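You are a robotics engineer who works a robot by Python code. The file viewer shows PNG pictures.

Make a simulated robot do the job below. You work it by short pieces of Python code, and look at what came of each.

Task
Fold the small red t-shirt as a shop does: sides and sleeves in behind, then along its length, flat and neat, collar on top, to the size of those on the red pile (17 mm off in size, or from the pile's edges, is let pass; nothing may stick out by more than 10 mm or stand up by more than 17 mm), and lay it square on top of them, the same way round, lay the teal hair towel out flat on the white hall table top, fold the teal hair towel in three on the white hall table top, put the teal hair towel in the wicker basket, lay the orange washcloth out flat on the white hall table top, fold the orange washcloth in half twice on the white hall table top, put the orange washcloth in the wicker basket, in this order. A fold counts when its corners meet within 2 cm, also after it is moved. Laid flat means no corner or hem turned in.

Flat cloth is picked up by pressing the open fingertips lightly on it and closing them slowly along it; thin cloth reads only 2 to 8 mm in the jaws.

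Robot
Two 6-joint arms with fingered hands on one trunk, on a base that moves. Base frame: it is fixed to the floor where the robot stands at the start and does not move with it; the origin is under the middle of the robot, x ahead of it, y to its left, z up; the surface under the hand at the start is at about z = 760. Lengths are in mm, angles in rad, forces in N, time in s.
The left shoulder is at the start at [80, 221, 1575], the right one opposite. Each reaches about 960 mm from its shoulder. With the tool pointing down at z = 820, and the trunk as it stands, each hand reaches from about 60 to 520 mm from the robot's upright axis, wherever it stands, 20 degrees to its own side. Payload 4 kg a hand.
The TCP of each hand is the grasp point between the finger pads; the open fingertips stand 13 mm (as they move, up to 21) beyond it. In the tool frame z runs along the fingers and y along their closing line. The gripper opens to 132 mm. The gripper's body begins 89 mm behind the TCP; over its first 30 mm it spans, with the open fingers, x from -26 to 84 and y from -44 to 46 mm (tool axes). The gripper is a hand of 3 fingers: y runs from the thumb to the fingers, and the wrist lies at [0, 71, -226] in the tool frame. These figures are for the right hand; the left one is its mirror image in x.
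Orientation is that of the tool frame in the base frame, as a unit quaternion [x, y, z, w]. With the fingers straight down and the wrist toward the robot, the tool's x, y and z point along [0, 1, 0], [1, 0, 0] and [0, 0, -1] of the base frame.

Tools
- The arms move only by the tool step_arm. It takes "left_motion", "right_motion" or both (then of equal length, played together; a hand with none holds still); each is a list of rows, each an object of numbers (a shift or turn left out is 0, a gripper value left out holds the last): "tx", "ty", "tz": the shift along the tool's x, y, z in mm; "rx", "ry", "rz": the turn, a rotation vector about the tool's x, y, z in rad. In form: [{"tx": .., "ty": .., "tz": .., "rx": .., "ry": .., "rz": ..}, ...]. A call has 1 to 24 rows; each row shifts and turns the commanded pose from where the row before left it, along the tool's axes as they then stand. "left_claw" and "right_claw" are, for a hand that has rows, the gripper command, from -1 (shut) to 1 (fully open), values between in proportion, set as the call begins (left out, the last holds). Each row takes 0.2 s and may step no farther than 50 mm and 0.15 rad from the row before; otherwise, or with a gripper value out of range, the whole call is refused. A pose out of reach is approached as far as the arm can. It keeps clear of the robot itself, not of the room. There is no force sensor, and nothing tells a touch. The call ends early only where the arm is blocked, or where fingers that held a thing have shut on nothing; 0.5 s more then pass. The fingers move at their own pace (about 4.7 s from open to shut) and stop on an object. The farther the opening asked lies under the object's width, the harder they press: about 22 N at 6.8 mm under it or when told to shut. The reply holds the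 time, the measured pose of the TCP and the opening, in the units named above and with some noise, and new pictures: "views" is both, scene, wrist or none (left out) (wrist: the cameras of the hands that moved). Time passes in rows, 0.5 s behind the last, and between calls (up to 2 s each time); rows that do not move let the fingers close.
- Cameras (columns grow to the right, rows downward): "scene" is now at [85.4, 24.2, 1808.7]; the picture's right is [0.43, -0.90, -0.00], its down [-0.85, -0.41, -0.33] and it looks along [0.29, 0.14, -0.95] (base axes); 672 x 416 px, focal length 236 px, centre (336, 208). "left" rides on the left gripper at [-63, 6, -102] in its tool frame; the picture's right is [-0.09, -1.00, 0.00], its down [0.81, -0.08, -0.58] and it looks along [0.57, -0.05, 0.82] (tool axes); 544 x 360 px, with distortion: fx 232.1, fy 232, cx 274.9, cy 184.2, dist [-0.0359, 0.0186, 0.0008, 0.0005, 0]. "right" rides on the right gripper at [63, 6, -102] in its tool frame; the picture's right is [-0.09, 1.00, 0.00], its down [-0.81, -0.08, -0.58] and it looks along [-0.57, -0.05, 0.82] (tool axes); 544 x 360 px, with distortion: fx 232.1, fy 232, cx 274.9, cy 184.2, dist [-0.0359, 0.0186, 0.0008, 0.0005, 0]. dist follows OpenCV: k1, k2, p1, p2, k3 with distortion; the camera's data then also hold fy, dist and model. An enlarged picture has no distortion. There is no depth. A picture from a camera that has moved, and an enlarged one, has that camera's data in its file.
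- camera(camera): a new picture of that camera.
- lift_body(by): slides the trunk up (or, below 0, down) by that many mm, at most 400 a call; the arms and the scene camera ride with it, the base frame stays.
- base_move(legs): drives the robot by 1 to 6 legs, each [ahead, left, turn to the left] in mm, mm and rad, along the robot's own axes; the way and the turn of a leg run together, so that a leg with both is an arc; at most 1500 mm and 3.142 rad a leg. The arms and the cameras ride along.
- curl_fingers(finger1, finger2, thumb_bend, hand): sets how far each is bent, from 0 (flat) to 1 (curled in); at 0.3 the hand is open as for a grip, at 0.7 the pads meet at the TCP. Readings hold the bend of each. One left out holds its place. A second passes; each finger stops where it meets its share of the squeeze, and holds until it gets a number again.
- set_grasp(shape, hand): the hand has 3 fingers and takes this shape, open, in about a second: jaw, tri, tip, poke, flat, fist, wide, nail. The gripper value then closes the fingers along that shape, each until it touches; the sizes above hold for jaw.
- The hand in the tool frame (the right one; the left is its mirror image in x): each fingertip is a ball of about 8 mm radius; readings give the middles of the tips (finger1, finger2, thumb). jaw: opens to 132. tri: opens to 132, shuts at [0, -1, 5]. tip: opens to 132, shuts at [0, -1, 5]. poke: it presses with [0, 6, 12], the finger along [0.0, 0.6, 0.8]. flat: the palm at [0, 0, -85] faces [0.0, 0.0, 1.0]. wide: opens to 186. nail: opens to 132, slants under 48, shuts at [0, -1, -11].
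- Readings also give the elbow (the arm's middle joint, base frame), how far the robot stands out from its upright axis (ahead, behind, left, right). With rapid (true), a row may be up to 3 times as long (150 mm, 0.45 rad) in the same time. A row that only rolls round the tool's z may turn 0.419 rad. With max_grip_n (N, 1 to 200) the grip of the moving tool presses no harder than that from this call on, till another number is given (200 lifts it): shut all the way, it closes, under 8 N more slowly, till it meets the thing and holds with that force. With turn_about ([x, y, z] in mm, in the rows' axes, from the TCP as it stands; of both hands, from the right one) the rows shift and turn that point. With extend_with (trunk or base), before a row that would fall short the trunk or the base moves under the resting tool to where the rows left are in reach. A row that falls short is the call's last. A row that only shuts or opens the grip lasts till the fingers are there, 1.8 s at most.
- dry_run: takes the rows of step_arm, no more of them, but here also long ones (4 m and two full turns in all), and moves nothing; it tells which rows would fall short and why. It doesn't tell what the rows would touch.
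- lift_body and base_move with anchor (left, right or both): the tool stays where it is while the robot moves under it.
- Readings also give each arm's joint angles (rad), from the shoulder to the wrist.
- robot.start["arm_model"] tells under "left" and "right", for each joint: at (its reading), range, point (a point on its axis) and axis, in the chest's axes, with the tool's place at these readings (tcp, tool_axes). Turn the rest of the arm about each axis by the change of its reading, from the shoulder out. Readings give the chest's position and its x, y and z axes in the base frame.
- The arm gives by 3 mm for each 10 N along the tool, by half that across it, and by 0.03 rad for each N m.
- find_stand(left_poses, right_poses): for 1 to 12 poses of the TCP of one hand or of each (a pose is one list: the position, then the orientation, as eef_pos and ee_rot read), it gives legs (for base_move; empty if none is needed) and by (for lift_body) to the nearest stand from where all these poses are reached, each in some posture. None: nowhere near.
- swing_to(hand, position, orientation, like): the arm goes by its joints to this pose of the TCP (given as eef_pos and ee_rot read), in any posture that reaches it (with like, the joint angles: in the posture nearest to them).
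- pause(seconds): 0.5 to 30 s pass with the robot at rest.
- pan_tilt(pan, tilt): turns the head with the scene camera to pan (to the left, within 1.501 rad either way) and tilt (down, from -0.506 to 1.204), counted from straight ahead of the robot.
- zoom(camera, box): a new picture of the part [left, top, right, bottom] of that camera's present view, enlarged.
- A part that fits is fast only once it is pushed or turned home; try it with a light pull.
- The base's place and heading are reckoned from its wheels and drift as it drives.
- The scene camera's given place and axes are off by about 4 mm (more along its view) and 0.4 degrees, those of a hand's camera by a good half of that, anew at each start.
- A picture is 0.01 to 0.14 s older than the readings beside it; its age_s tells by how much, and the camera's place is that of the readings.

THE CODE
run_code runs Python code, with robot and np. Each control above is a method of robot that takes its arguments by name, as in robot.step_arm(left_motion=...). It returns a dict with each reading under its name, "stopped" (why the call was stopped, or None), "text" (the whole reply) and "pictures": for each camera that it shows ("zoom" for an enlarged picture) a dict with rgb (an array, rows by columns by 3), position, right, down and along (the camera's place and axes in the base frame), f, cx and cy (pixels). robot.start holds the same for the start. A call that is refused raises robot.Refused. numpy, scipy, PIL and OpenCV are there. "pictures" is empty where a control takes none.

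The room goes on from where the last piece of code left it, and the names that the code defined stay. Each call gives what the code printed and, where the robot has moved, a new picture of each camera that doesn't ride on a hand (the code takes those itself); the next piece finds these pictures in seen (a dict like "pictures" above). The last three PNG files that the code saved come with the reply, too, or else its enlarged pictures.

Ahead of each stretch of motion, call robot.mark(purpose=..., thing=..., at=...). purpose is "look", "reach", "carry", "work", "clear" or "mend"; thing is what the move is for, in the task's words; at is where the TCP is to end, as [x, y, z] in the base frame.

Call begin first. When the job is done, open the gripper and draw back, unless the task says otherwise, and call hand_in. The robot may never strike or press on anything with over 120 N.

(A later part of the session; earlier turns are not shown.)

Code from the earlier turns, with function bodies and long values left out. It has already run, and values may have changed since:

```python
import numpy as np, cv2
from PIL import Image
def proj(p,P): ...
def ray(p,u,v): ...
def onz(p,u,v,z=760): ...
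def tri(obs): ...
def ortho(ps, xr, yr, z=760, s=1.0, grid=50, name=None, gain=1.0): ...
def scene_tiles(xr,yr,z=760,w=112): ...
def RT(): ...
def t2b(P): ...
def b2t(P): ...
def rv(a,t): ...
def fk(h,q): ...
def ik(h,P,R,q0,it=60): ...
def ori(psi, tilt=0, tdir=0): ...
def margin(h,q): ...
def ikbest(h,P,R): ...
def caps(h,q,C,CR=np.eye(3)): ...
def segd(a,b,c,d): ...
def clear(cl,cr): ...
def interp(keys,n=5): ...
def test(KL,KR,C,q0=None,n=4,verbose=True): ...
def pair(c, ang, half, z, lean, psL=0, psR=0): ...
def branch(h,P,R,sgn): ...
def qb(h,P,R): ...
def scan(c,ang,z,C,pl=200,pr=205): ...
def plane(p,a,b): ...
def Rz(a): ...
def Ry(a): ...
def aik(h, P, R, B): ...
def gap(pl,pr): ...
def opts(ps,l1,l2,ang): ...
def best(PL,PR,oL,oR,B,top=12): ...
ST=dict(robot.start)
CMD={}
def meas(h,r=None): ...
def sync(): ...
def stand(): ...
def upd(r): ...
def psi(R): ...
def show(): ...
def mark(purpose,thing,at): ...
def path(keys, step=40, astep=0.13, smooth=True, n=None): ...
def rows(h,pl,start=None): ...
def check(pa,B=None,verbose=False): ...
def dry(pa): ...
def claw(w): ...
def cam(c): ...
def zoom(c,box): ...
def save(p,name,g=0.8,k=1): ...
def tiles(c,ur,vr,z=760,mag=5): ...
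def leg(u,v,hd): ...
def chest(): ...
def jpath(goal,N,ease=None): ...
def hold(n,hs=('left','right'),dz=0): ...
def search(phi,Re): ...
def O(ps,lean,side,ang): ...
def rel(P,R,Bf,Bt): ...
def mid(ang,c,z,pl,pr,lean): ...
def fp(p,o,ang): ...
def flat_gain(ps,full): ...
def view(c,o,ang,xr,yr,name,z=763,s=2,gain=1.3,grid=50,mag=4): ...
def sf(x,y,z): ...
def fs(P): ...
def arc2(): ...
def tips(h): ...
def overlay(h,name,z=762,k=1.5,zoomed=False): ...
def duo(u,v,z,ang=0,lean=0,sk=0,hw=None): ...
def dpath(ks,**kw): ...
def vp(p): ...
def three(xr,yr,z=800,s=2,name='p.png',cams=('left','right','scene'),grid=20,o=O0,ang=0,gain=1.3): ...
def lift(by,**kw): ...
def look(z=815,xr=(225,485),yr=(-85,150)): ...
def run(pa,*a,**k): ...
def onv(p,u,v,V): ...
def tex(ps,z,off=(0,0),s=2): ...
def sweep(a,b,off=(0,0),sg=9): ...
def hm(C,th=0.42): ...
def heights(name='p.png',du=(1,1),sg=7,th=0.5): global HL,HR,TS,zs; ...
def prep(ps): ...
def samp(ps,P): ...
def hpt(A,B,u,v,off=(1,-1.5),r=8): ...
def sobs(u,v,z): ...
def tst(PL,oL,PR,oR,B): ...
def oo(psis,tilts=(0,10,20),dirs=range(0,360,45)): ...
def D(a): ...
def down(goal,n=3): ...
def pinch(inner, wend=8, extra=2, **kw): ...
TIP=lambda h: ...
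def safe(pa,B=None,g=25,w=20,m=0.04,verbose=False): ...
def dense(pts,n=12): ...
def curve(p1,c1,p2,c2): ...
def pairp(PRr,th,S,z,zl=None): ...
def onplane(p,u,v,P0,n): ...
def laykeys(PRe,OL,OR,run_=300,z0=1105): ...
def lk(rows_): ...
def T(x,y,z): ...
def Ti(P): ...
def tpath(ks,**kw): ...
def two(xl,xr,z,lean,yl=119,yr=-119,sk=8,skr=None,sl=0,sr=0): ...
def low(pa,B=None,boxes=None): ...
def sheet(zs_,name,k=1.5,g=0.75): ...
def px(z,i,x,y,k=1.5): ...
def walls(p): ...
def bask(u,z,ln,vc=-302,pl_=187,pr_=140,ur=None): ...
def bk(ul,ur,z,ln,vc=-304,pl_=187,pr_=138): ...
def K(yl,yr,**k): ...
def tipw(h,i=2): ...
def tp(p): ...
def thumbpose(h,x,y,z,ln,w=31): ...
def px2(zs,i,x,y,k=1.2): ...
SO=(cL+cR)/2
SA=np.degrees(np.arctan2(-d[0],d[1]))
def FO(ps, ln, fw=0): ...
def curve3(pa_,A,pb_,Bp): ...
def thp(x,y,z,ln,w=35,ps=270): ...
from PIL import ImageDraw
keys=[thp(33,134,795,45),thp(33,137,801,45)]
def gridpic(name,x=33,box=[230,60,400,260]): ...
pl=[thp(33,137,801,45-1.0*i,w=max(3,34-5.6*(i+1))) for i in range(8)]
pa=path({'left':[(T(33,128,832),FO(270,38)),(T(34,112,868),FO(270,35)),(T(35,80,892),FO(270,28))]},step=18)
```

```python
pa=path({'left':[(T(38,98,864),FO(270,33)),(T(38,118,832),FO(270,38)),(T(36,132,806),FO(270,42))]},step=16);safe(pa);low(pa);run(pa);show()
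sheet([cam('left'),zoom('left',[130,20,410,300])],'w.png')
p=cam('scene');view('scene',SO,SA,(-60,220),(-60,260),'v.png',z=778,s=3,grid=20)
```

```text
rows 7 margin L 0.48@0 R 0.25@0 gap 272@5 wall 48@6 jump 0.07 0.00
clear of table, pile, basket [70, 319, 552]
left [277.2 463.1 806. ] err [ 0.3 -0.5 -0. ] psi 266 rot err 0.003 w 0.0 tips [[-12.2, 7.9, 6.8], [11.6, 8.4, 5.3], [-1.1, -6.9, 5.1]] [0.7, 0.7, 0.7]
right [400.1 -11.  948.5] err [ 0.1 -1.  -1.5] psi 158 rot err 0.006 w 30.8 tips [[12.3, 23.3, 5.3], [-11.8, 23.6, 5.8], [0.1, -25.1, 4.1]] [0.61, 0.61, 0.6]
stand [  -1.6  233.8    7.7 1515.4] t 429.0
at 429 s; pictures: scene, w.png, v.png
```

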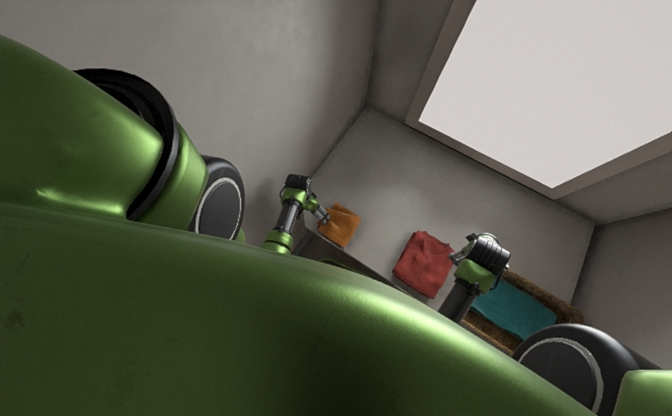

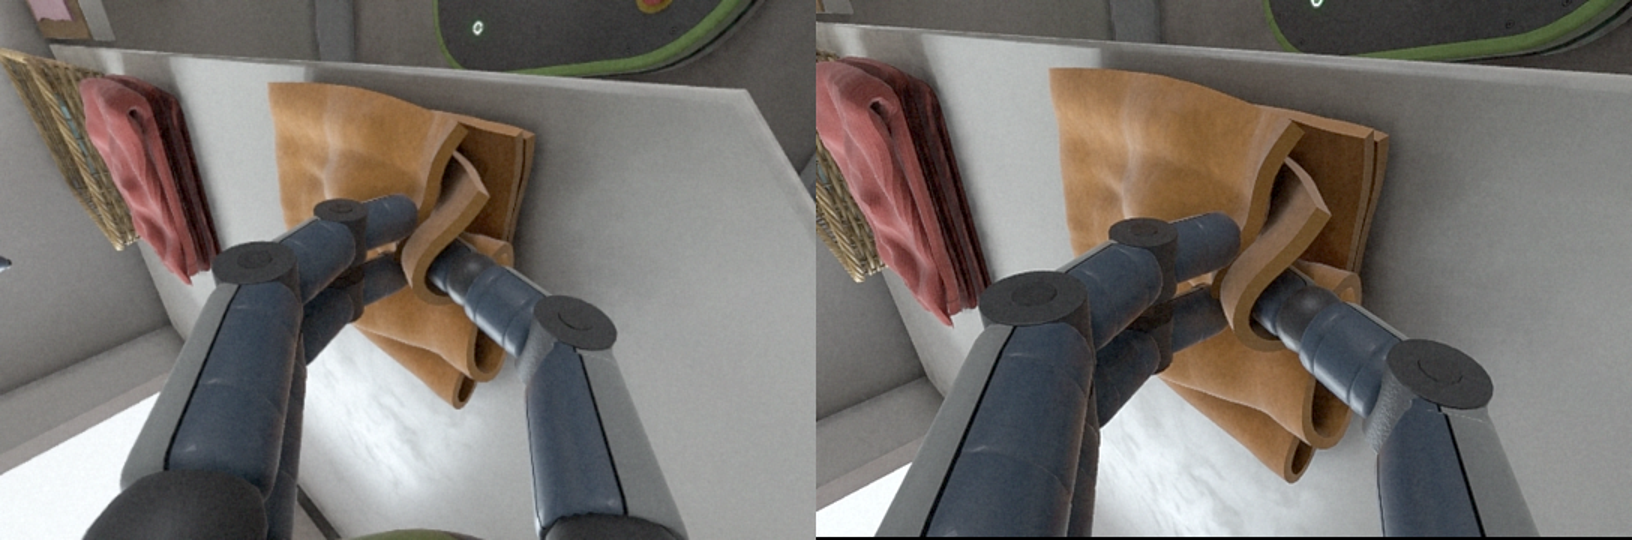

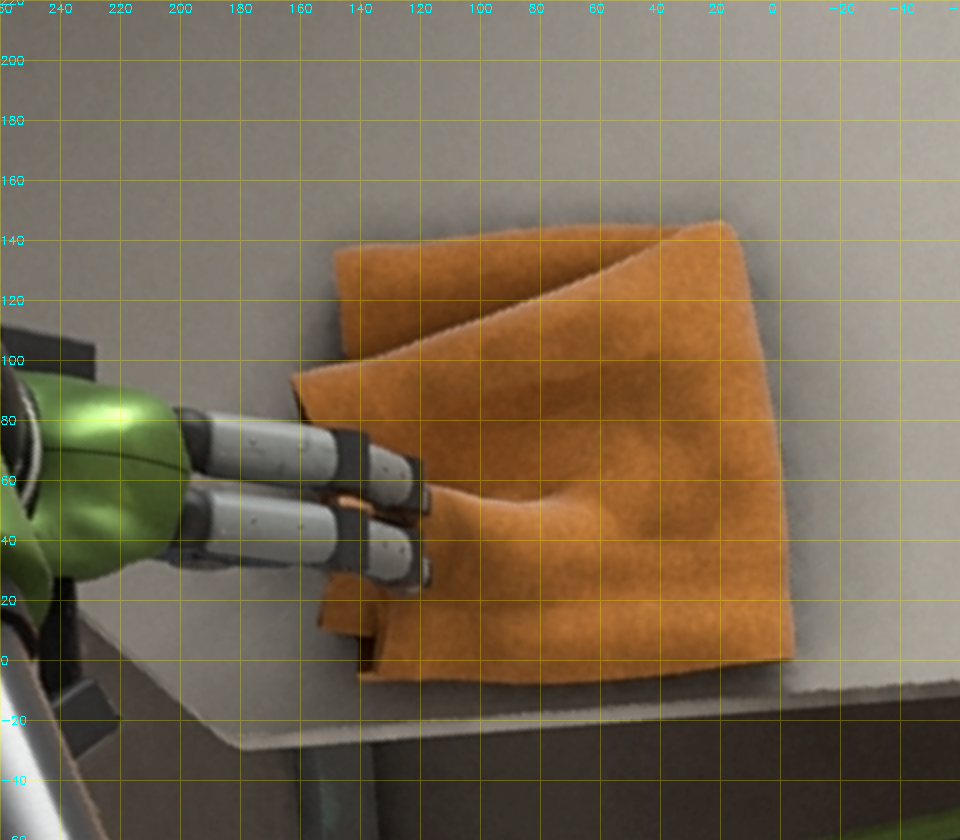

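```python
KL=[(55,133,803,3),(55,133,775,3),(55,110,800,0),(55,60,852,-5),(55,0,880,-8),(55,-55,864,-12),(55,-108,803,-20)]
best=[]
for v in(233.8,180,140,100,60):
  for hd in(-20,-10,0,7.7,20):
    for cz in(1515,1550):
      B=(-1.6,v,hd,cz)
      q,m,pts=aik('left',np.array([T(*k_[:3]) for k_ in KL]),np.array([FO(266,k_[3]) for k_ in KL]),B)
      best.append((round(m.min(),2),B,np.round(m,2).tolist(),round(walls(pts).min())))
for v in(233.8,180,140,100,60): print(max([b for b in best if b[1][1]==v]))
print([b for b in best if b[1][1]==233.8 and b[1][2]==7.7])
KR=[(55,133,803,3),(55,133,775,3),(55,110,800,0),(55,60,852,-10),(55,0,880,-18),(55,-55,864,-25),(55,-108,803,-30)]
best=[]
for v in(233.8,260,285):
  for hd in(7.7,20,35):
    for cz in(1515,1550):
     for ps in(90,100):
      B=(-1.6,v,hd,cz)
      q,m,pts=aik('right',np.array([T(*k_[:3]) for k_ in KR]),np.array([FO(ps,k_[3]) for k_ in KR]),B)
      best.append((round(m.min(),2),B,ps,np.round(m,2).tolist(),round(walls(pts).min())))
for v in(233.8,260,285): print(max([b for b in best if b[1][1]==v]))
print([b for b in best if b[1][1]==233.8 and b[1][2]==7.7])
```

```text
(np.float64(-0.01), (-1.6, 233.8, 7.7, 1550), [0.65, 0.72, 0.56, 0.27, 0.06, -0.01, 0.03], 103)
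(np.float64(0.08), (-1.6, 180, 20, 1550), [0.76, 0.65, 0.69, 0.41, 0.2, 0.11, 0.08], 145)
(np.float64(0.16), (-1.6, 140, 20, 1550), [0.81, 0.64, 0.78, 0.5, 0.27, 0.16, 0.19], 145)
(np.float64(0.21), (-1.6, 100, 20, 1550), [0.78, 0.62, 0.77, 0.6, 0.36, 0.23, 0.21], 145)
(np.float64(0.25), (-1.6, 60, 20, 1550), [0.74, 0.58, 0.75, 0.7, 0.46, 0.31, 0.25], 145)
[(np.float64(-0.09), (-1.6, 233.8, 7.7, 1515), [0.57, 0.64, 0.48, 0.19, -0.02, -0.09, 0.0], 98), (np.float64(-0.01), (-1.6, 233.8, 7.7, 1550), [0.65, 0.72, 0.56, 0.27, 0.06, -0.01, 0.03], 103)]
(np.float64(0.01), (-1.6, 233.8, 35, 1515), 100, [0.04, 0.15, 0.05, 0.01, 0.11, 0.38, 0.48], 65)
(np.float64(0.08), (-1.6, 260, 35, 1550), 100, [0.15, 0.08, 0.15, 0.12, 0.23, 0.52, 0.49], 65)
(np.float64(0.12), (-1.6, 285, 35, 1550), 100, [0.12, 0.18, 0.14, 0.13, 0.27, 0.5, 0.47], 65)
[(np.float64(-0.3), (-1.6, 233.8, 7.7, 1515), 90, [-0.18, -0.3, -0.01, 0.04, 0.06, 0.25, 0.56], 65), (np.float64(-0.28), (-1.6, 233.8, 7.7, 1515), 100, [-0.15, -0.28, 0.01, 0.08, 0.11, 0.32, 0.64], 65), (np.float64(-0.46), (-1.6, 233.8, 7.7, 1550), 90, [-0.33, -0.46, -0.17, 0.15, 0.16, 0.35, 0.66], 65), (np.float64(-0.44), (-1.6, 233.8, 7.7, 1550), 100, [-0.31, -0.44, -0.15, 0.19, 0.21, 0.41, 0.74], 65)]
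at 429 s; pictures: none, as the robot has not moved
```

```python
pa=path({'left':[(T(27,152,822),FO(270,36)),(T(14,176,812),FO(270,28)),(T(12,183,792),FO(270,25))]},step=14);safe(pa);low(pa)
mark('mend','orange washcloth',pa['left'][-1][0]);run(pa);show()
sheet([cam('left'),zoom('left',[130,20,410,300])],'w.png')
p=cam('scene');view('scene',SO,SA,(-60,220),(-60,260),'v.png',z=772,s=3,grid=20)
```

```text
rows 6 margin L 0.66@1 R 0.25@0 gap 261@3 wall 46@4 jump 0.06 0.00
clear of table, pile, basket [70, 364, 609]
left [256.8 515.2 792.1] err [ 0.2 -0.9  0.1] psi 266 rot err 0.003 w 0.0 tips [[-11.9, 7.1, 5.4], [11.6, 8.4, 5.3], [-1.1, -6.9, 5.1]] [0.7, 0.7, 0.7]
right [400.  -11.1 948.5] err [-0.  -1.1 -1.5] psi 158 rot err 0.006 w 30.8 tips [[12.3, 23.3, 5.3], [-11.8, 23.6, 5.8], [0.1, -25.1, 4.1]] [0.61, 0.61, 0.6]
stand [  -1.6  233.8    7.7 1515.4] t 430.7
at 431 s; pictures: scene, w.png, v.png
```

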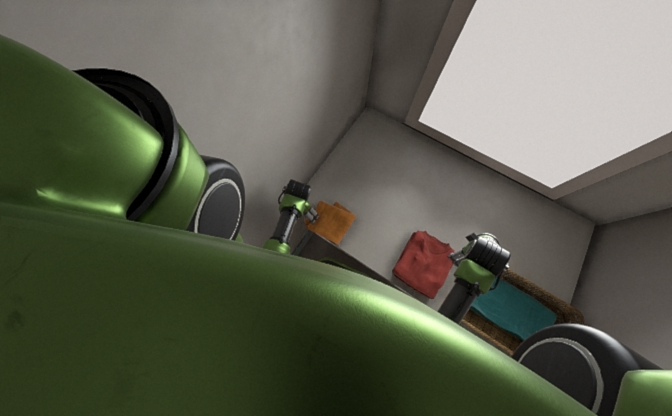

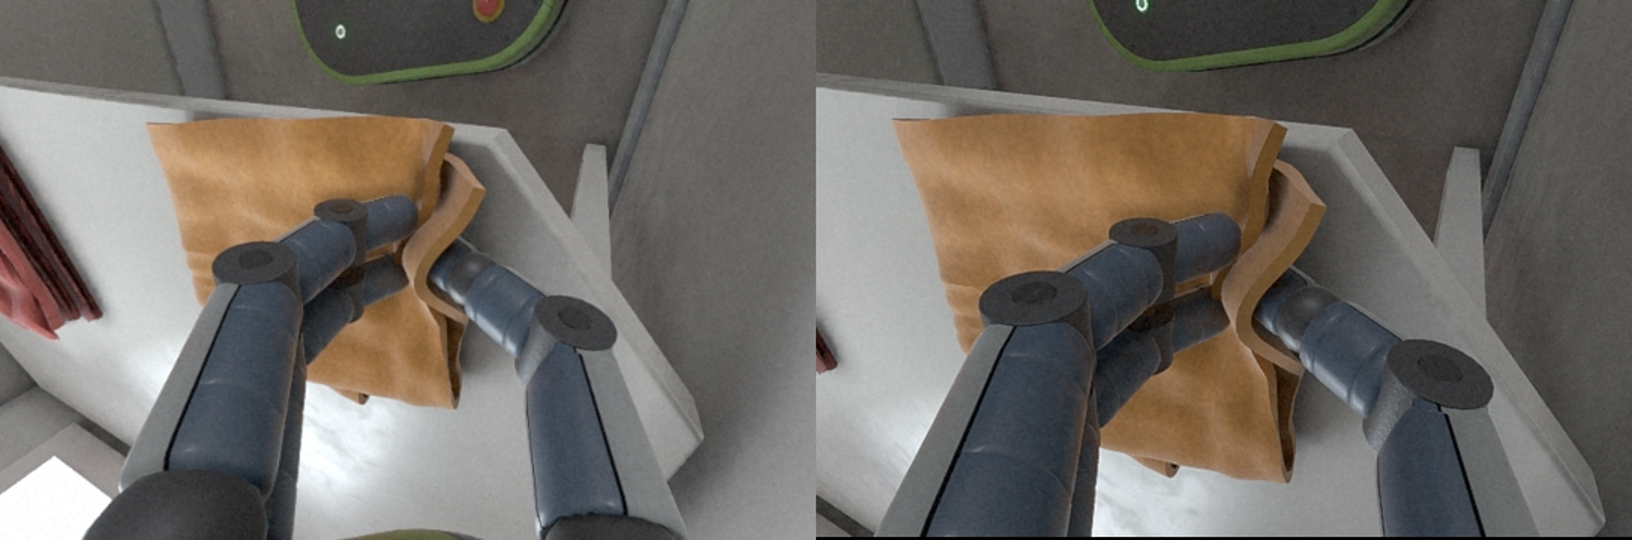

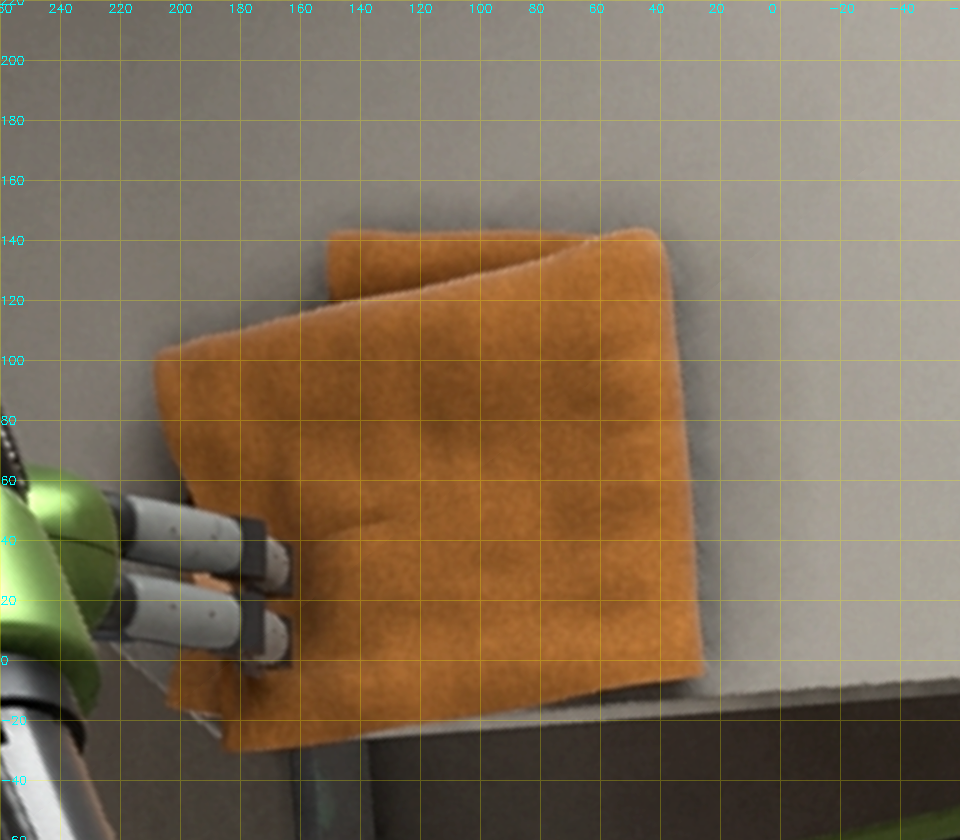

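```python
P,R=CMD['left'];f0=P+R@np.array([0,8,5.5]);f1=T(20,166,803);N=8;pl=[]
for i in range(1,N+1):
    f=i/N;w=min(42,5.6*i-2);R=FO(270+4*f,25-17*f)
    ft=f0+(f1-f0)*f;P=ft-R@np.array([0,(w+16)/2,5.2]);pl.append((P,R))
pl+=[(T(30,192,803),FO(275,5)),(T(38,190,799),FO(276,3))]
for P,R in pl:print(Ti(P))
safe({'left':pl});run({'left':pl},L=42);show()
sheet([cam('left'),zoom('left',[130,20,410,300])],'w.png')
three((-60,160),(100,260),z=768,s=4,cams=('left','scene'),o=SO,ang=SA,name='p.png',gain=1.2)
```

```text
[ 12.9 183.5 793. ]
[ 13.8 185.2 793.9]
[ 14.6 186.9 795.1]
[ 15.4 188.6 796.5]
[ 16.1 190.4 798.1]
[ 16.8 192.2 799.9]
[ 17.4 194.  801.9]
[ 18.  195.4 804.1]
[ 30. 192. 803.]
[ 38. 190. 799.]
rows 10 margin L 0.62@9 R 0.25@0 gap 266@0 wall 50@0 jump 0.09 0.00
left [283.2 520.9 798.7] err [ 0.  -0.3 -0.3] psi 272 rot err 0.005 w 43.4 tips [[-11.6, 29.1, 4.8], [11.6, 28.6, 4.8], [0.3, -30.0, 4.6]] [0.57, 0.57, 0.57]
right [400.2 -11.1 948.4] err [ 0.2 -1.1 -1.6] psi 158 rot err 0.006 w 30.8 tips [[12.3, 23.3, 5.3], [-11.8, 23.6, 5.8], [0.1, -25.1, 4.1]] [0.61, 0.61, 0.6]
stand [  -1.6  233.8    7.8 1515.4] t 433.2
at 433 s; pictures: scene, w.png, p.png
```

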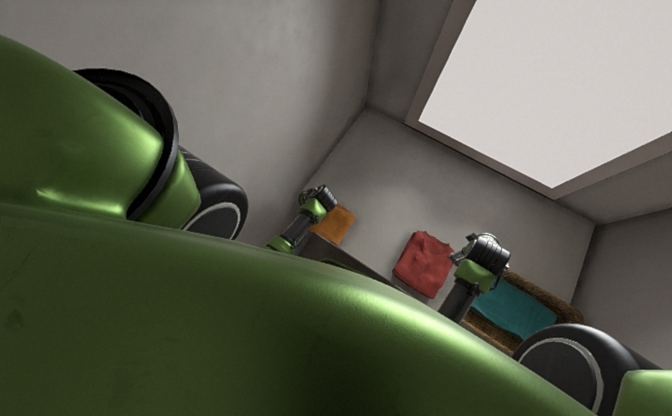

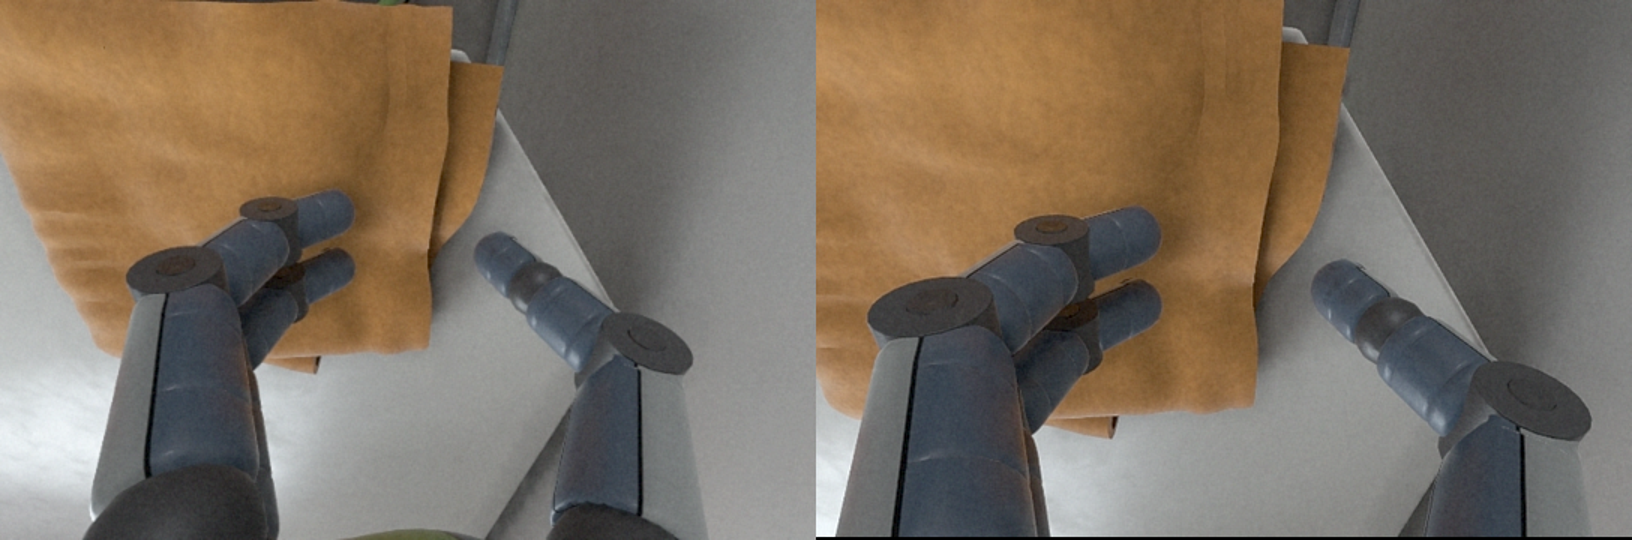

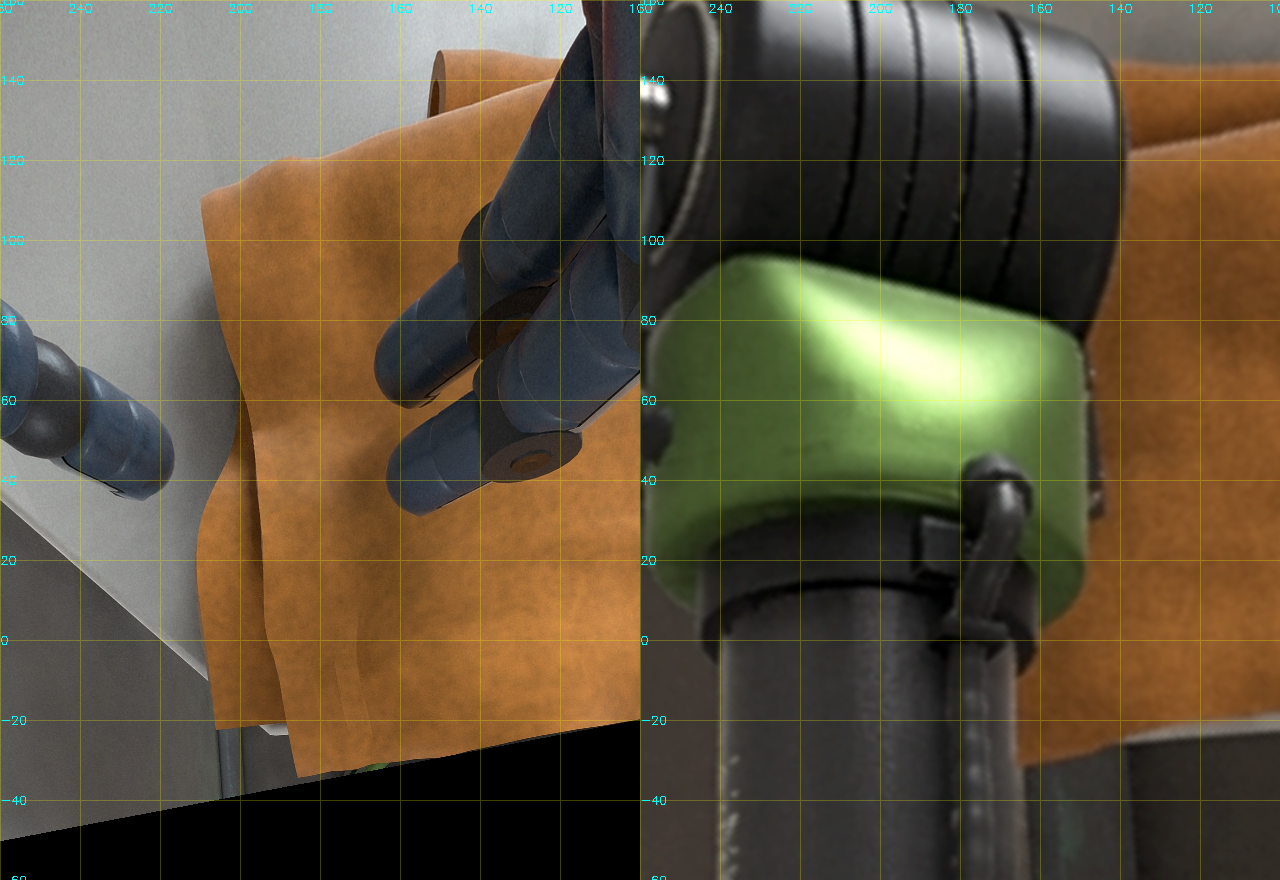

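```python
down({'left':(T(37,186.5,775),FO(276,4.5))},n=3);show()
pinch({'left':1},wend=7);show()
sheet([cam('left'),zoom('left',[190,40,390,240])],'w.png')
```

```text
left [282.7 516.7 778.6] err [ 0.9 -1.2  3.6] psi 272 rot err 0.009 w 43.1 tips [[-12.0, 27.8, 4.7], [11.8, 28.0, 5.1], [0.3, -30.0, 4.6]] [0.58, 0.58, 0.57]
right [399.4 -11.6 948.4] err [-0.6 -1.6 -1.6] psi 158 rot err 0.006 w 30.8 tips [[12.3, 23.3, 5.3], [-11.8, 23.6, 5.8], [0.1, -25.1, 4.1]] [0.61, 0.61, 0.6]
stand [  -1.6  233.8    7.7 1515.6] t 434.4
left [283.6 500.  778.4] err [ 1.2 -1.   3.4] psi 272 rot err 0.009 w 0.0 tips [[-12.2, 7.1, 4.2], [11.7, 6.1, 5.0], [0.0, -10.8, 3.3]] [0.71, 0.71, 0.7]
right [399.5 -11.6 948.5] err [-0.5 -1.6 -1.5] psi 158 rot err 0.006 w 30.8 tips [[12.3, 23.3, 5.3], [-11.8, 23.6, 5.8], [0.1, -25.1, 4.1]] [0.61, 0.61, 0.6]
stand [  -1.6  233.8    7.7 1515.4] t 436.9
at 437 s; pictures: scene, w.png
```

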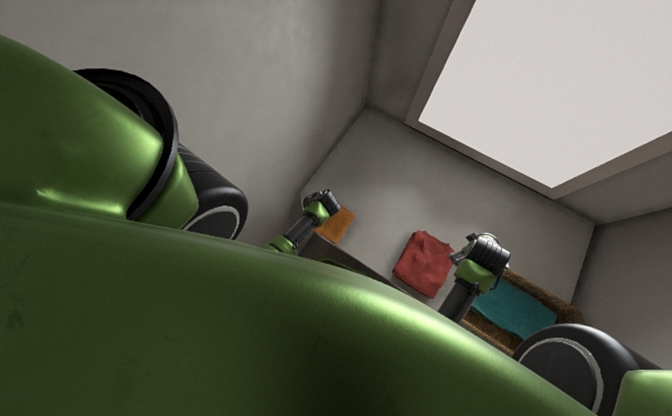

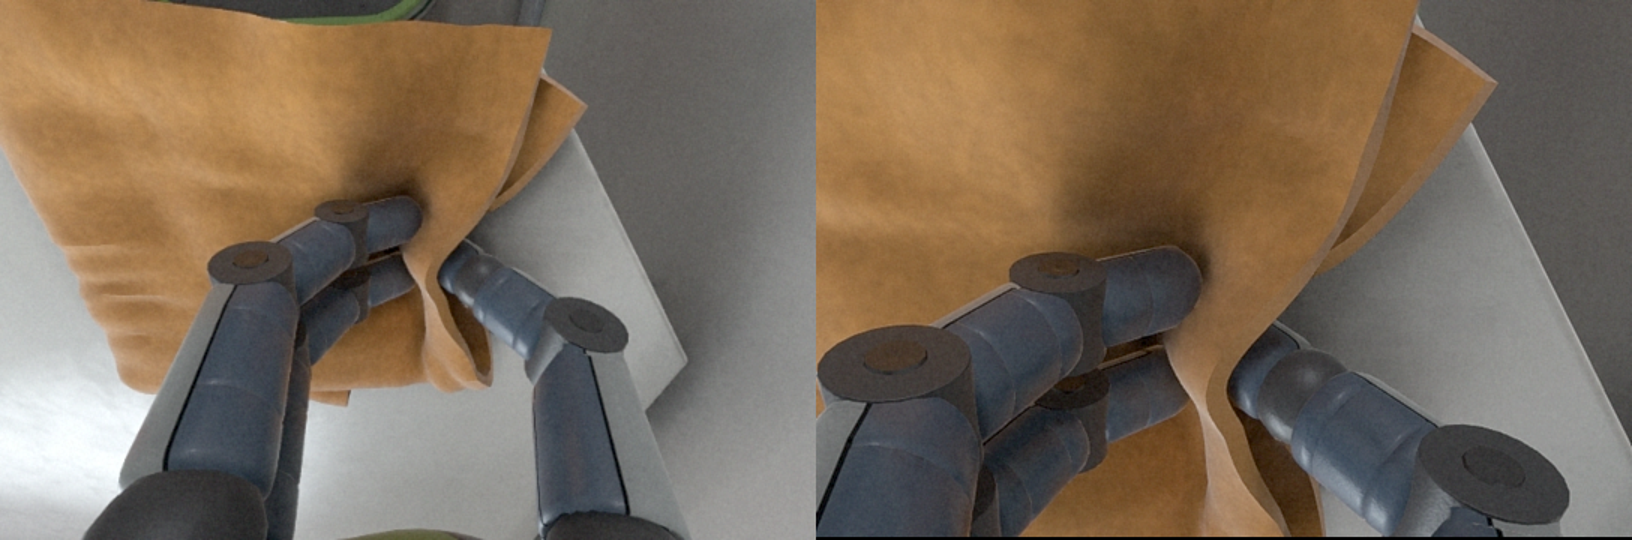

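```python
print(Ti(CMD['left'][0]))
pa=path({'left':[(T(39,166,790),FO(276,6)),(T(41,160,812),FO(275,8))]},step=12);safe(pa);run(pa);show()
sheet([cam('left'),zoom('left',[230,40,430,290])],'w.png')
```

```text
[ 38.8 169.6 775. ]
rows 4 margin L 0.57@3 R 0.25@0 gap 302@1 wall 105@0 jump 0.04 0.00
left [283.7 490.8 812.2] err [-0.3 -0.3  0.2] psi 271 rot err 0.005 w 0.0 tips [[-11.8, 6.1, 3.4], [11.5, 5.0, 5.3], [-0.2, -8.9, 4.5]] [0.71, 0.71, 0.7]
right [400.  -11.1 948.7] err [-0.  -1.1 -1.3] psi 158 rot err 0.006 w 30.8 tips [[12.3, 23.3, 5.3], [-11.8, 23.6, 5.8], [0.1, -25.1, 4.1]] [0.61, 0.61, 0.6]
stand [  -1.6  233.8    7.7 1515.4] t 438.4
at 438 s; pictures: scene, w.png
```

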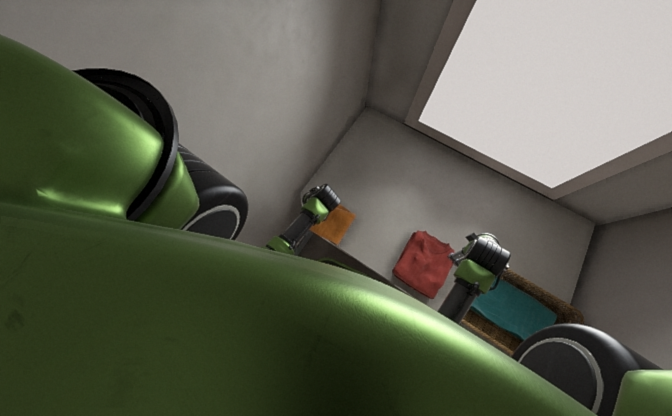

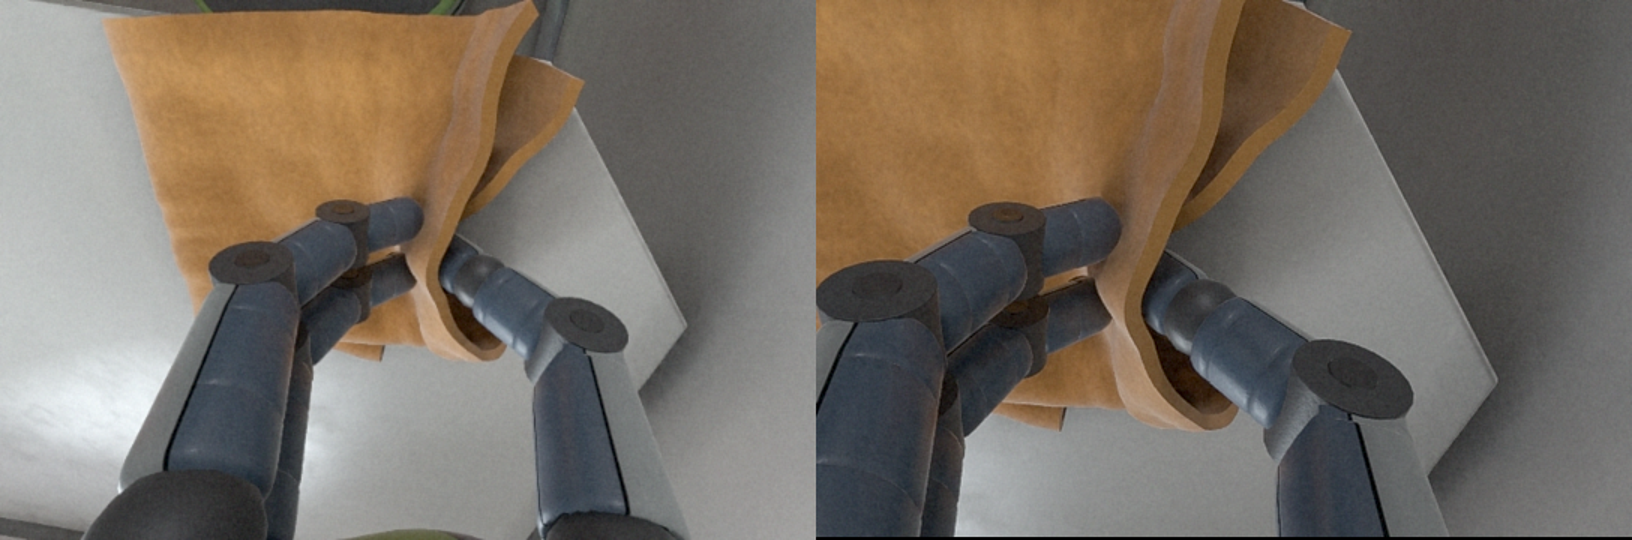

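```python
KU=[(41,160,812,8),(47,125,862,5),(52,65,898,2),(57,0,893,-4),(60,-60,858,-10),(60,-100,815,-14),(60,-118,792,-15)]
KL=[(55,133,803,3),(55,133,775,3),(55,110,800,0),(55,60,852,-5),(55,0,880,-8),(55,-55,864,-12),(55,-108,803,-20)]
KP=[(T(55,-130,812),FO(90,-6)),(T(55,-130,778),FO(90,-6)),(T(55,-70,890),FO(90,-6)),(T(65,-50,1010),FO(95,-12)),([350,0,1015],ori(88,10,-90)),([365,-240,1000],ori(88)),([365,-240,930],ori(88,5,-90)),([365,-300,880],ori(88,12,-90)),([365,-365,820],ori(88,15,-90))]
res=[]
for v in(180,150,120,90,60):
  for hd in(-10,0,7.7,15,22,30):
    for cz in(1515,1535,1555,1575):
      B=(-1.6,v,hd,cz)
      q,m,pts=aik('left',np.array([T(*k_[:3]) for k_ in KU+KL]),np.array([FO(266,k_[3]) for k_ in KU+KL]),B)
      q2,m2,pts2=aik('right',np.array([a for a,b in KP],float),np.array([b for a,b in KP]),B)
      res.append((round(min(m.min(),m2.min()),2),B,round(m.min(),2),np.round(m2,2).tolist(),round(walls(pts).min()),round(walls(pts2).min())))
for v in(180,150,120,90,60):
    for r_ in sorted([b for b in res if b[1][1]==v],reverse=True)[:2]:print(r_)
```

```text
(np.float64(-0.14), (-1.6, 180, -10, 1575), np.float64(0.04), [0.33, 0.21, 0.09, -0.14, 0.07, 0.49, 0.64, 0.71, 0.2], 107, 78)
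(np.float64(-0.18), (-1.6, 180, 0, 1575), np.float64(0.07), [0.29, 0.32, 0.05, -0.18, 0.08, 0.54, 0.69, 0.82, 0.29], 107, 78)
(np.float64(-0.13), (-1.6, 150, -10, 1575), np.float64(0.09), [0.3, 0.12, 0.11, -0.13, 0.03, 0.44, 0.6, 0.78, 0.28], 107, 78)
(np.float64(-0.18), (-1.6, 150, 0, 1575), np.float64(0.12), [0.29, 0.23, 0.06, -0.18, 0.03, 0.48, 0.64, 0.82, 0.38], 107, 78)
(np.float64(-0.12), (-1.6, 120, -10, 1575), np.float64(0.11), [0.2, 0.02, 0.13, -0.12, -0.01, 0.38, 0.55, 0.76, 0.36], 107, 78)
(np.float64(-0.17), (-1.6, 120, 0, 1575), np.float64(0.15), [0.31, 0.14, 0.08, -0.17, -0.02, 0.43, 0.59, 0.79, 0.46], 107, 78)
(np.float64(-0.1), (-1.6, 90, -10, 1575), np.float64(0.14), [0.09, -0.09, 0.18, -0.1, -0.05, 0.33, 0.5, 0.72, 0.43], 107, 78)
(np.float64(-0.15), (-1.6, 90, 0, 1575), np.float64(0.18), [0.21, 0.03, 0.11, -0.15, -0.06, 0.37, 0.54, 0.76, 0.53], 107, 78)
(np.float64(-0.12), (-1.6, 60, 0, 1575), np.float64(0.22), [0.1, -0.08, 0.16, -0.12, -0.1, 0.3, 0.48, 0.72, 0.6], 107, 78)
(np.float64(-0.13), (-1.6, 60, -10, 1555), np.float64(0.13), [0.07, -0.1, 0.16, -0.12, -0.13, 0.23, 0.4, 0.63, 0.6], 107, 78)
at 438 s; pictures: none, as the robot has not moved
```

```python
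KP=[(T(55,-130,812),FO(90,-6)),(T(55,-130,778),FO(90,-6)),(T(70,-80,890),FO(100,-8)),([400,230,980],ori(115,5,-90)),([450,30,1000],ori(120,0,-90)),([400,-220,1000],ori(95)),([365,-240,930],ori(88,5,-90)),([365,-300,880],ori(88,12,-90)),([365,-365,820],ori(88,15,-90))]
res=[]
for v in(180,150,120,90,60):
  for hd in(-10,0,7.7,15,22,30):
    for cz in(1515,1535,1555,1575):
      B=(-1.6,v,hd,cz)
      q,m,pts=aik('left',np.array([T(*k_[:3]) for k_ in KU+KL]),np.array([FO(266,k_[3]) for k_ in KU+KL]),B)
      q2,m2,pts2=aik('right',np.array([a for a,b in KP],float),np.array([b for a,b in KP]),B)
      res.append((float(round(min(m.min(),m2.min()),2)),B,float(round(m.min(),2)),np.round(m2,2).tolist(),round(walls(pts).min()),round(walls(pts2).min())))
for v in(180,150,120,90,60):
    for r_ in sorted([b for b in res if b[1][1]==v],reverse=True)[:3]:print(r_)
print(ST['chest position'], {k_:ST[k_] for k_ in ST if 'stand' in k_ or 'trunk' in k_ or 'lift' in k_})
```

```text
(0.07, (-1.6, 180, 7.7, 1575), 0.07, [0.27, 0.38, 0.11, 0.12, 0.39, 0.6, 0.73, 0.82, 0.33], 107, 78)
(0.07, (-1.6, 180, 0, 1575), 0.07, [0.29, 0.32, 0.14, 0.15, 0.39, 0.55, 0.69, 0.82, 0.29], 107, 78)
(0.06, (-1.6, 180, 7.7, 1555), 0.06, [0.21, 0.32, 0.06, 0.07, 0.35, 0.55, 0.68, 0.79, 0.43], 107, 78)
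(0.12, (-1.6, 150, 0, 1575), 0.12, [0.29, 0.23, 0.14, 0.14, 0.35, 0.5, 0.64, 0.82, 0.38], 107, 78)
(0.11, (-1.6, 150, 7.7, 1575), 0.14, [0.27, 0.33, 0.11, 0.11, 0.34, 0.55, 0.69, 0.85, 0.42], 107, 78)
(0.09, (-1.6, 150, -10, 1575), 0.09, [0.3, 0.12, 0.19, 0.2, 0.37, 0.47, 0.6, 0.78, 0.28], 107, 78)
(0.14, (-1.6, 120, 0, 1575), 0.15, [0.31, 0.14, 0.15, 0.14, 0.31, 0.45, 0.59, 0.79, 0.46], 107, 78)
(0.1, (-1.6, 120, 7.7, 1575), 0.19, [0.27, 0.23, 0.11, 0.1, 0.29, 0.49, 0.64, 0.83, 0.51], 107, 78)
(0.09, (-1.6, 120, 0, 1555), 0.09, [0.23, 0.24, 0.09, 0.09, 0.26, 0.4, 0.54, 0.74, 0.57], 107, 78)
(0.1, (-1.6, 90, 7.7, 1575), 0.22, [0.29, 0.13, 0.13, 0.1, 0.25, 0.43, 0.59, 0.79, 0.59], 107, 78)
(0.09, (-1.6, 90, 0, 1555), 0.12, [0.25, 0.14, 0.1, 0.09, 0.23, 0.35, 0.49, 0.7, 0.64], 107, 78)
(0.06, (-1.6, 90, 15, 1575), 0.24, [0.26, 0.22, 0.1, 0.06, 0.25, 0.48, 0.65, 0.84, 0.62], 107, 78)
(0.06, (-1.6, 60, 15, 1575), 0.29, [0.28, 0.12, 0.11, 0.06, 0.2, 0.41, 0.59, 0.8, 0.69], 107, 78)
(0.06, (-1.6, 60, 0, 1535), 0.12, [0.21, 0.13, 0.07, 0.06, 0.15, 0.24, 0.39, 0.61, 0.82], 107, 78)
(0.05, (-1.6, 60, 7.7, 1555), 0.2, [0.24, 0.13, 0.09, 0.05, 0.17, 0.32, 0.48, 0.71, 0.77], 107, 78)
[-33.9, 231.5, 1515.4] {'trunk travel left (down, up)': [-768.0, 72.0], 'stands out': [430.0, 290.0, 300.0, 380.0]}
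at 438 s; pictures: none, as the robot has not moved
```

```python
B1=(-1.6,120,7.7,1570);B0=stand()
PR,RR=rel(*CMD['right'],B0,B1);PL,RL=rel(T(46,120,850),FO(271,6),B0,B1);print(PR,Ti(PL),tst(PL,RL,PR,RR,B1))
pa=path({'left':[(T(44,143,836),FO(273,7)),(T(46,120,850),FO(271,6))]},step=20);safe(pa)
mark('mend','orange washcloth',T(60,-118,792))
run(pa);lift(55)
upd(robot.base_move(legs=[leg(-1.6,120,7.7)]));sync();show();print(Ti(CMD['left'][0]))
sheet([cam('left'),cam('right')],'w.png')
p=cam('scene');view('scene',SO,SA,(-60,220),(-200,220),'v.png',z=772,s=3,grid=20)
```

```text
[ 399.8 -124.   950. ] [ 54.4   6.4 850. ] L [-0.38, -0.32, 1.64, -0.58, -1.46, -1.28] 0.54 R [0.17, -0.42, 1.99, -0.28, -0.92, -2.7] 0.30 gap 302 wall 224
rows 3 margin L 0.41@2 R 0.25@0 gap 300@2 wall 107@2 jump 0.08 0.00
left [285.9 338.2 904.4] err [0. 0. 0.] psi 267 rot err 0.000 w 0.0 tips [[-11.8, 6.1, 3.4], [11.5, 5.0, 5.3], [-0.2, -8.9, 4.5]] [0.71, 0.71, 0.7]
right [ 399.8 -123.  1003.8] err [0. 0. 0.] psi 158 rot err 0.000 w 30.8 tips [[12.3, 23.3, 5.3], [-11.8, 23.6, 5.8], [0.1, -25.1, 4.1]] [0.61, 0.61, 0.6]
stand [  -0.5  120.6    8.  1570.4] t 443.6
[ 54.1   7.6 904.4]
at 444 s; pictures: scene, w.png, v.png
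```

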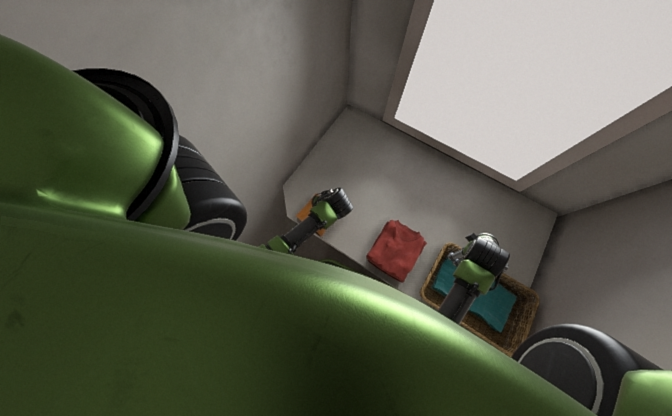

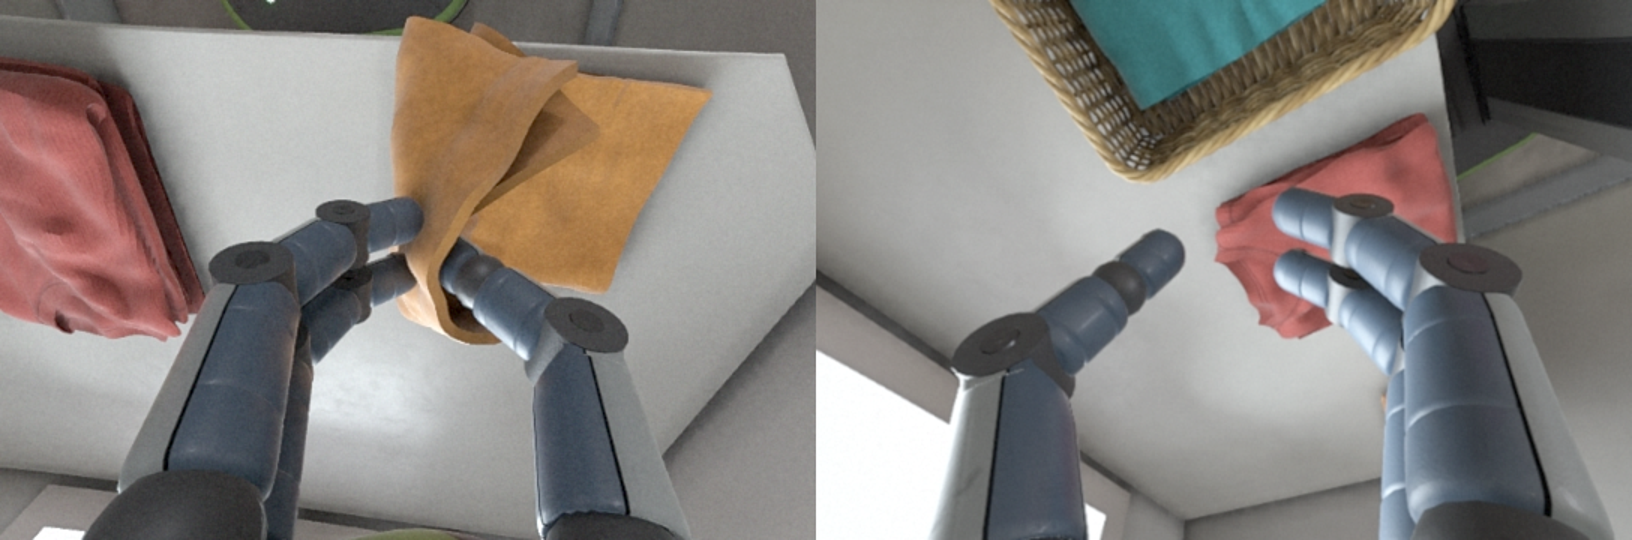

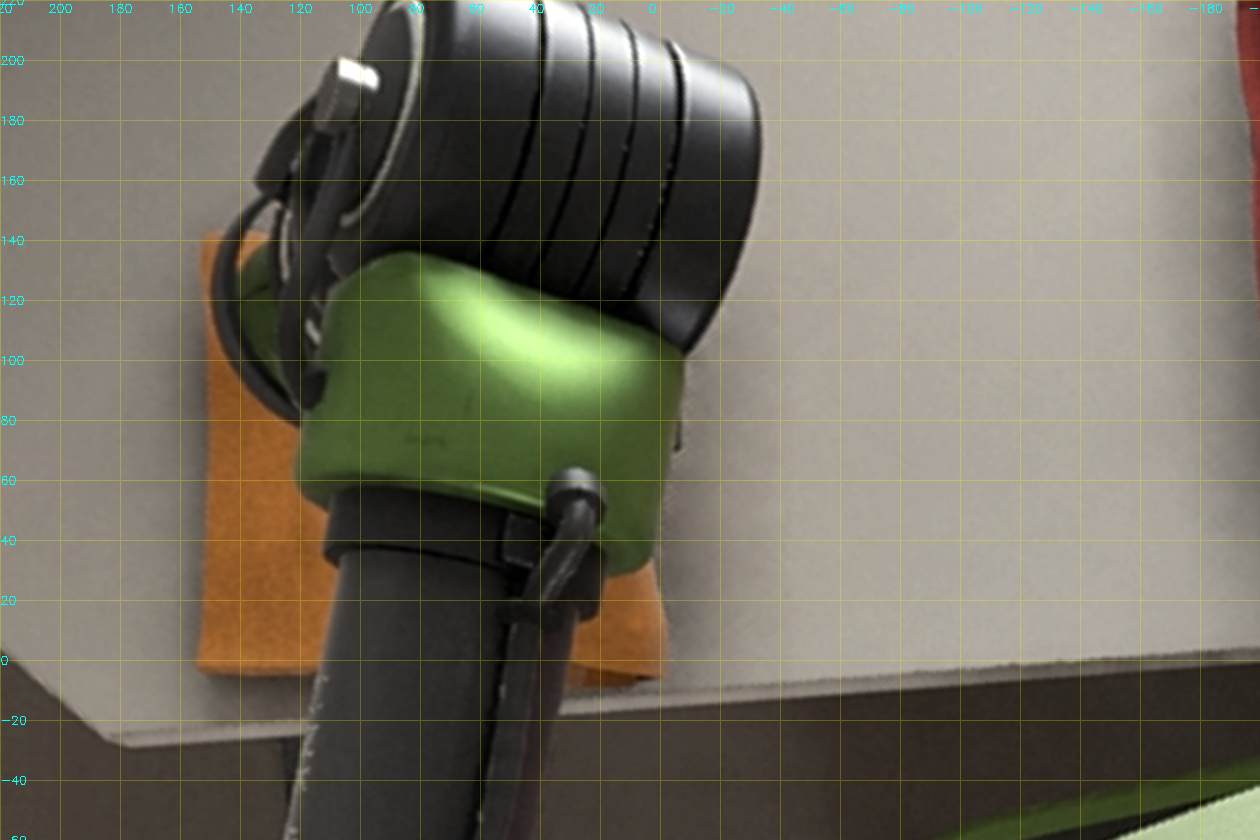

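```python
pa=path({'left':[(T(58,-45,880),FO(276,-6)),(T(63,-88,842),FO(280,-16)),(T(65,-110,812),FO(282,-22))]},step=20);check(pa,verbose=False);low(pa)
safe(pa);run(pa);show()
sheet([cam('left'),cam('right')],'w.png')
p=cam('scene');view('scene',SO,SA,(-60,220),(-200,220),'v.png',z=772,s=3,grid=20)
```

```text
rows 8 margin L 0.06@5 R 0.25@0 gap 151@7 wall 212@1 jump 0.22 0.00
clear of table, pile, basket [92, 51, 189]
rows 8 margin L 0.06@5 R 0.25@0 gap 151@7 wall 212@1 jump 0.22 0.00
left [288.9 218.9 811.7] err [ 0.7 -1.1 -0.3] psi 279 rot err 0.005 w 0.0 tips [[-11.5, 5.5, 4.2], [11.5, 5.0, 5.3], [-0.1, -9.7, 4.7]] [0.71, 0.71, 0.7]
right [ 400.3 -125.  1003.1] err [ 0.5 -2.  -0.7] psi 158 rot err 0.002 w 30.8 tips [[12.3, 23.3, 5.3], [-11.8, 23.6, 5.8], [0.1, -25.1, 4.1]] [0.61, 0.61, 0.6]
stand [  -0.5  120.6    8.  1570.5] t 445.9
at 446 s; pictures: scene, w.png, v.png
```

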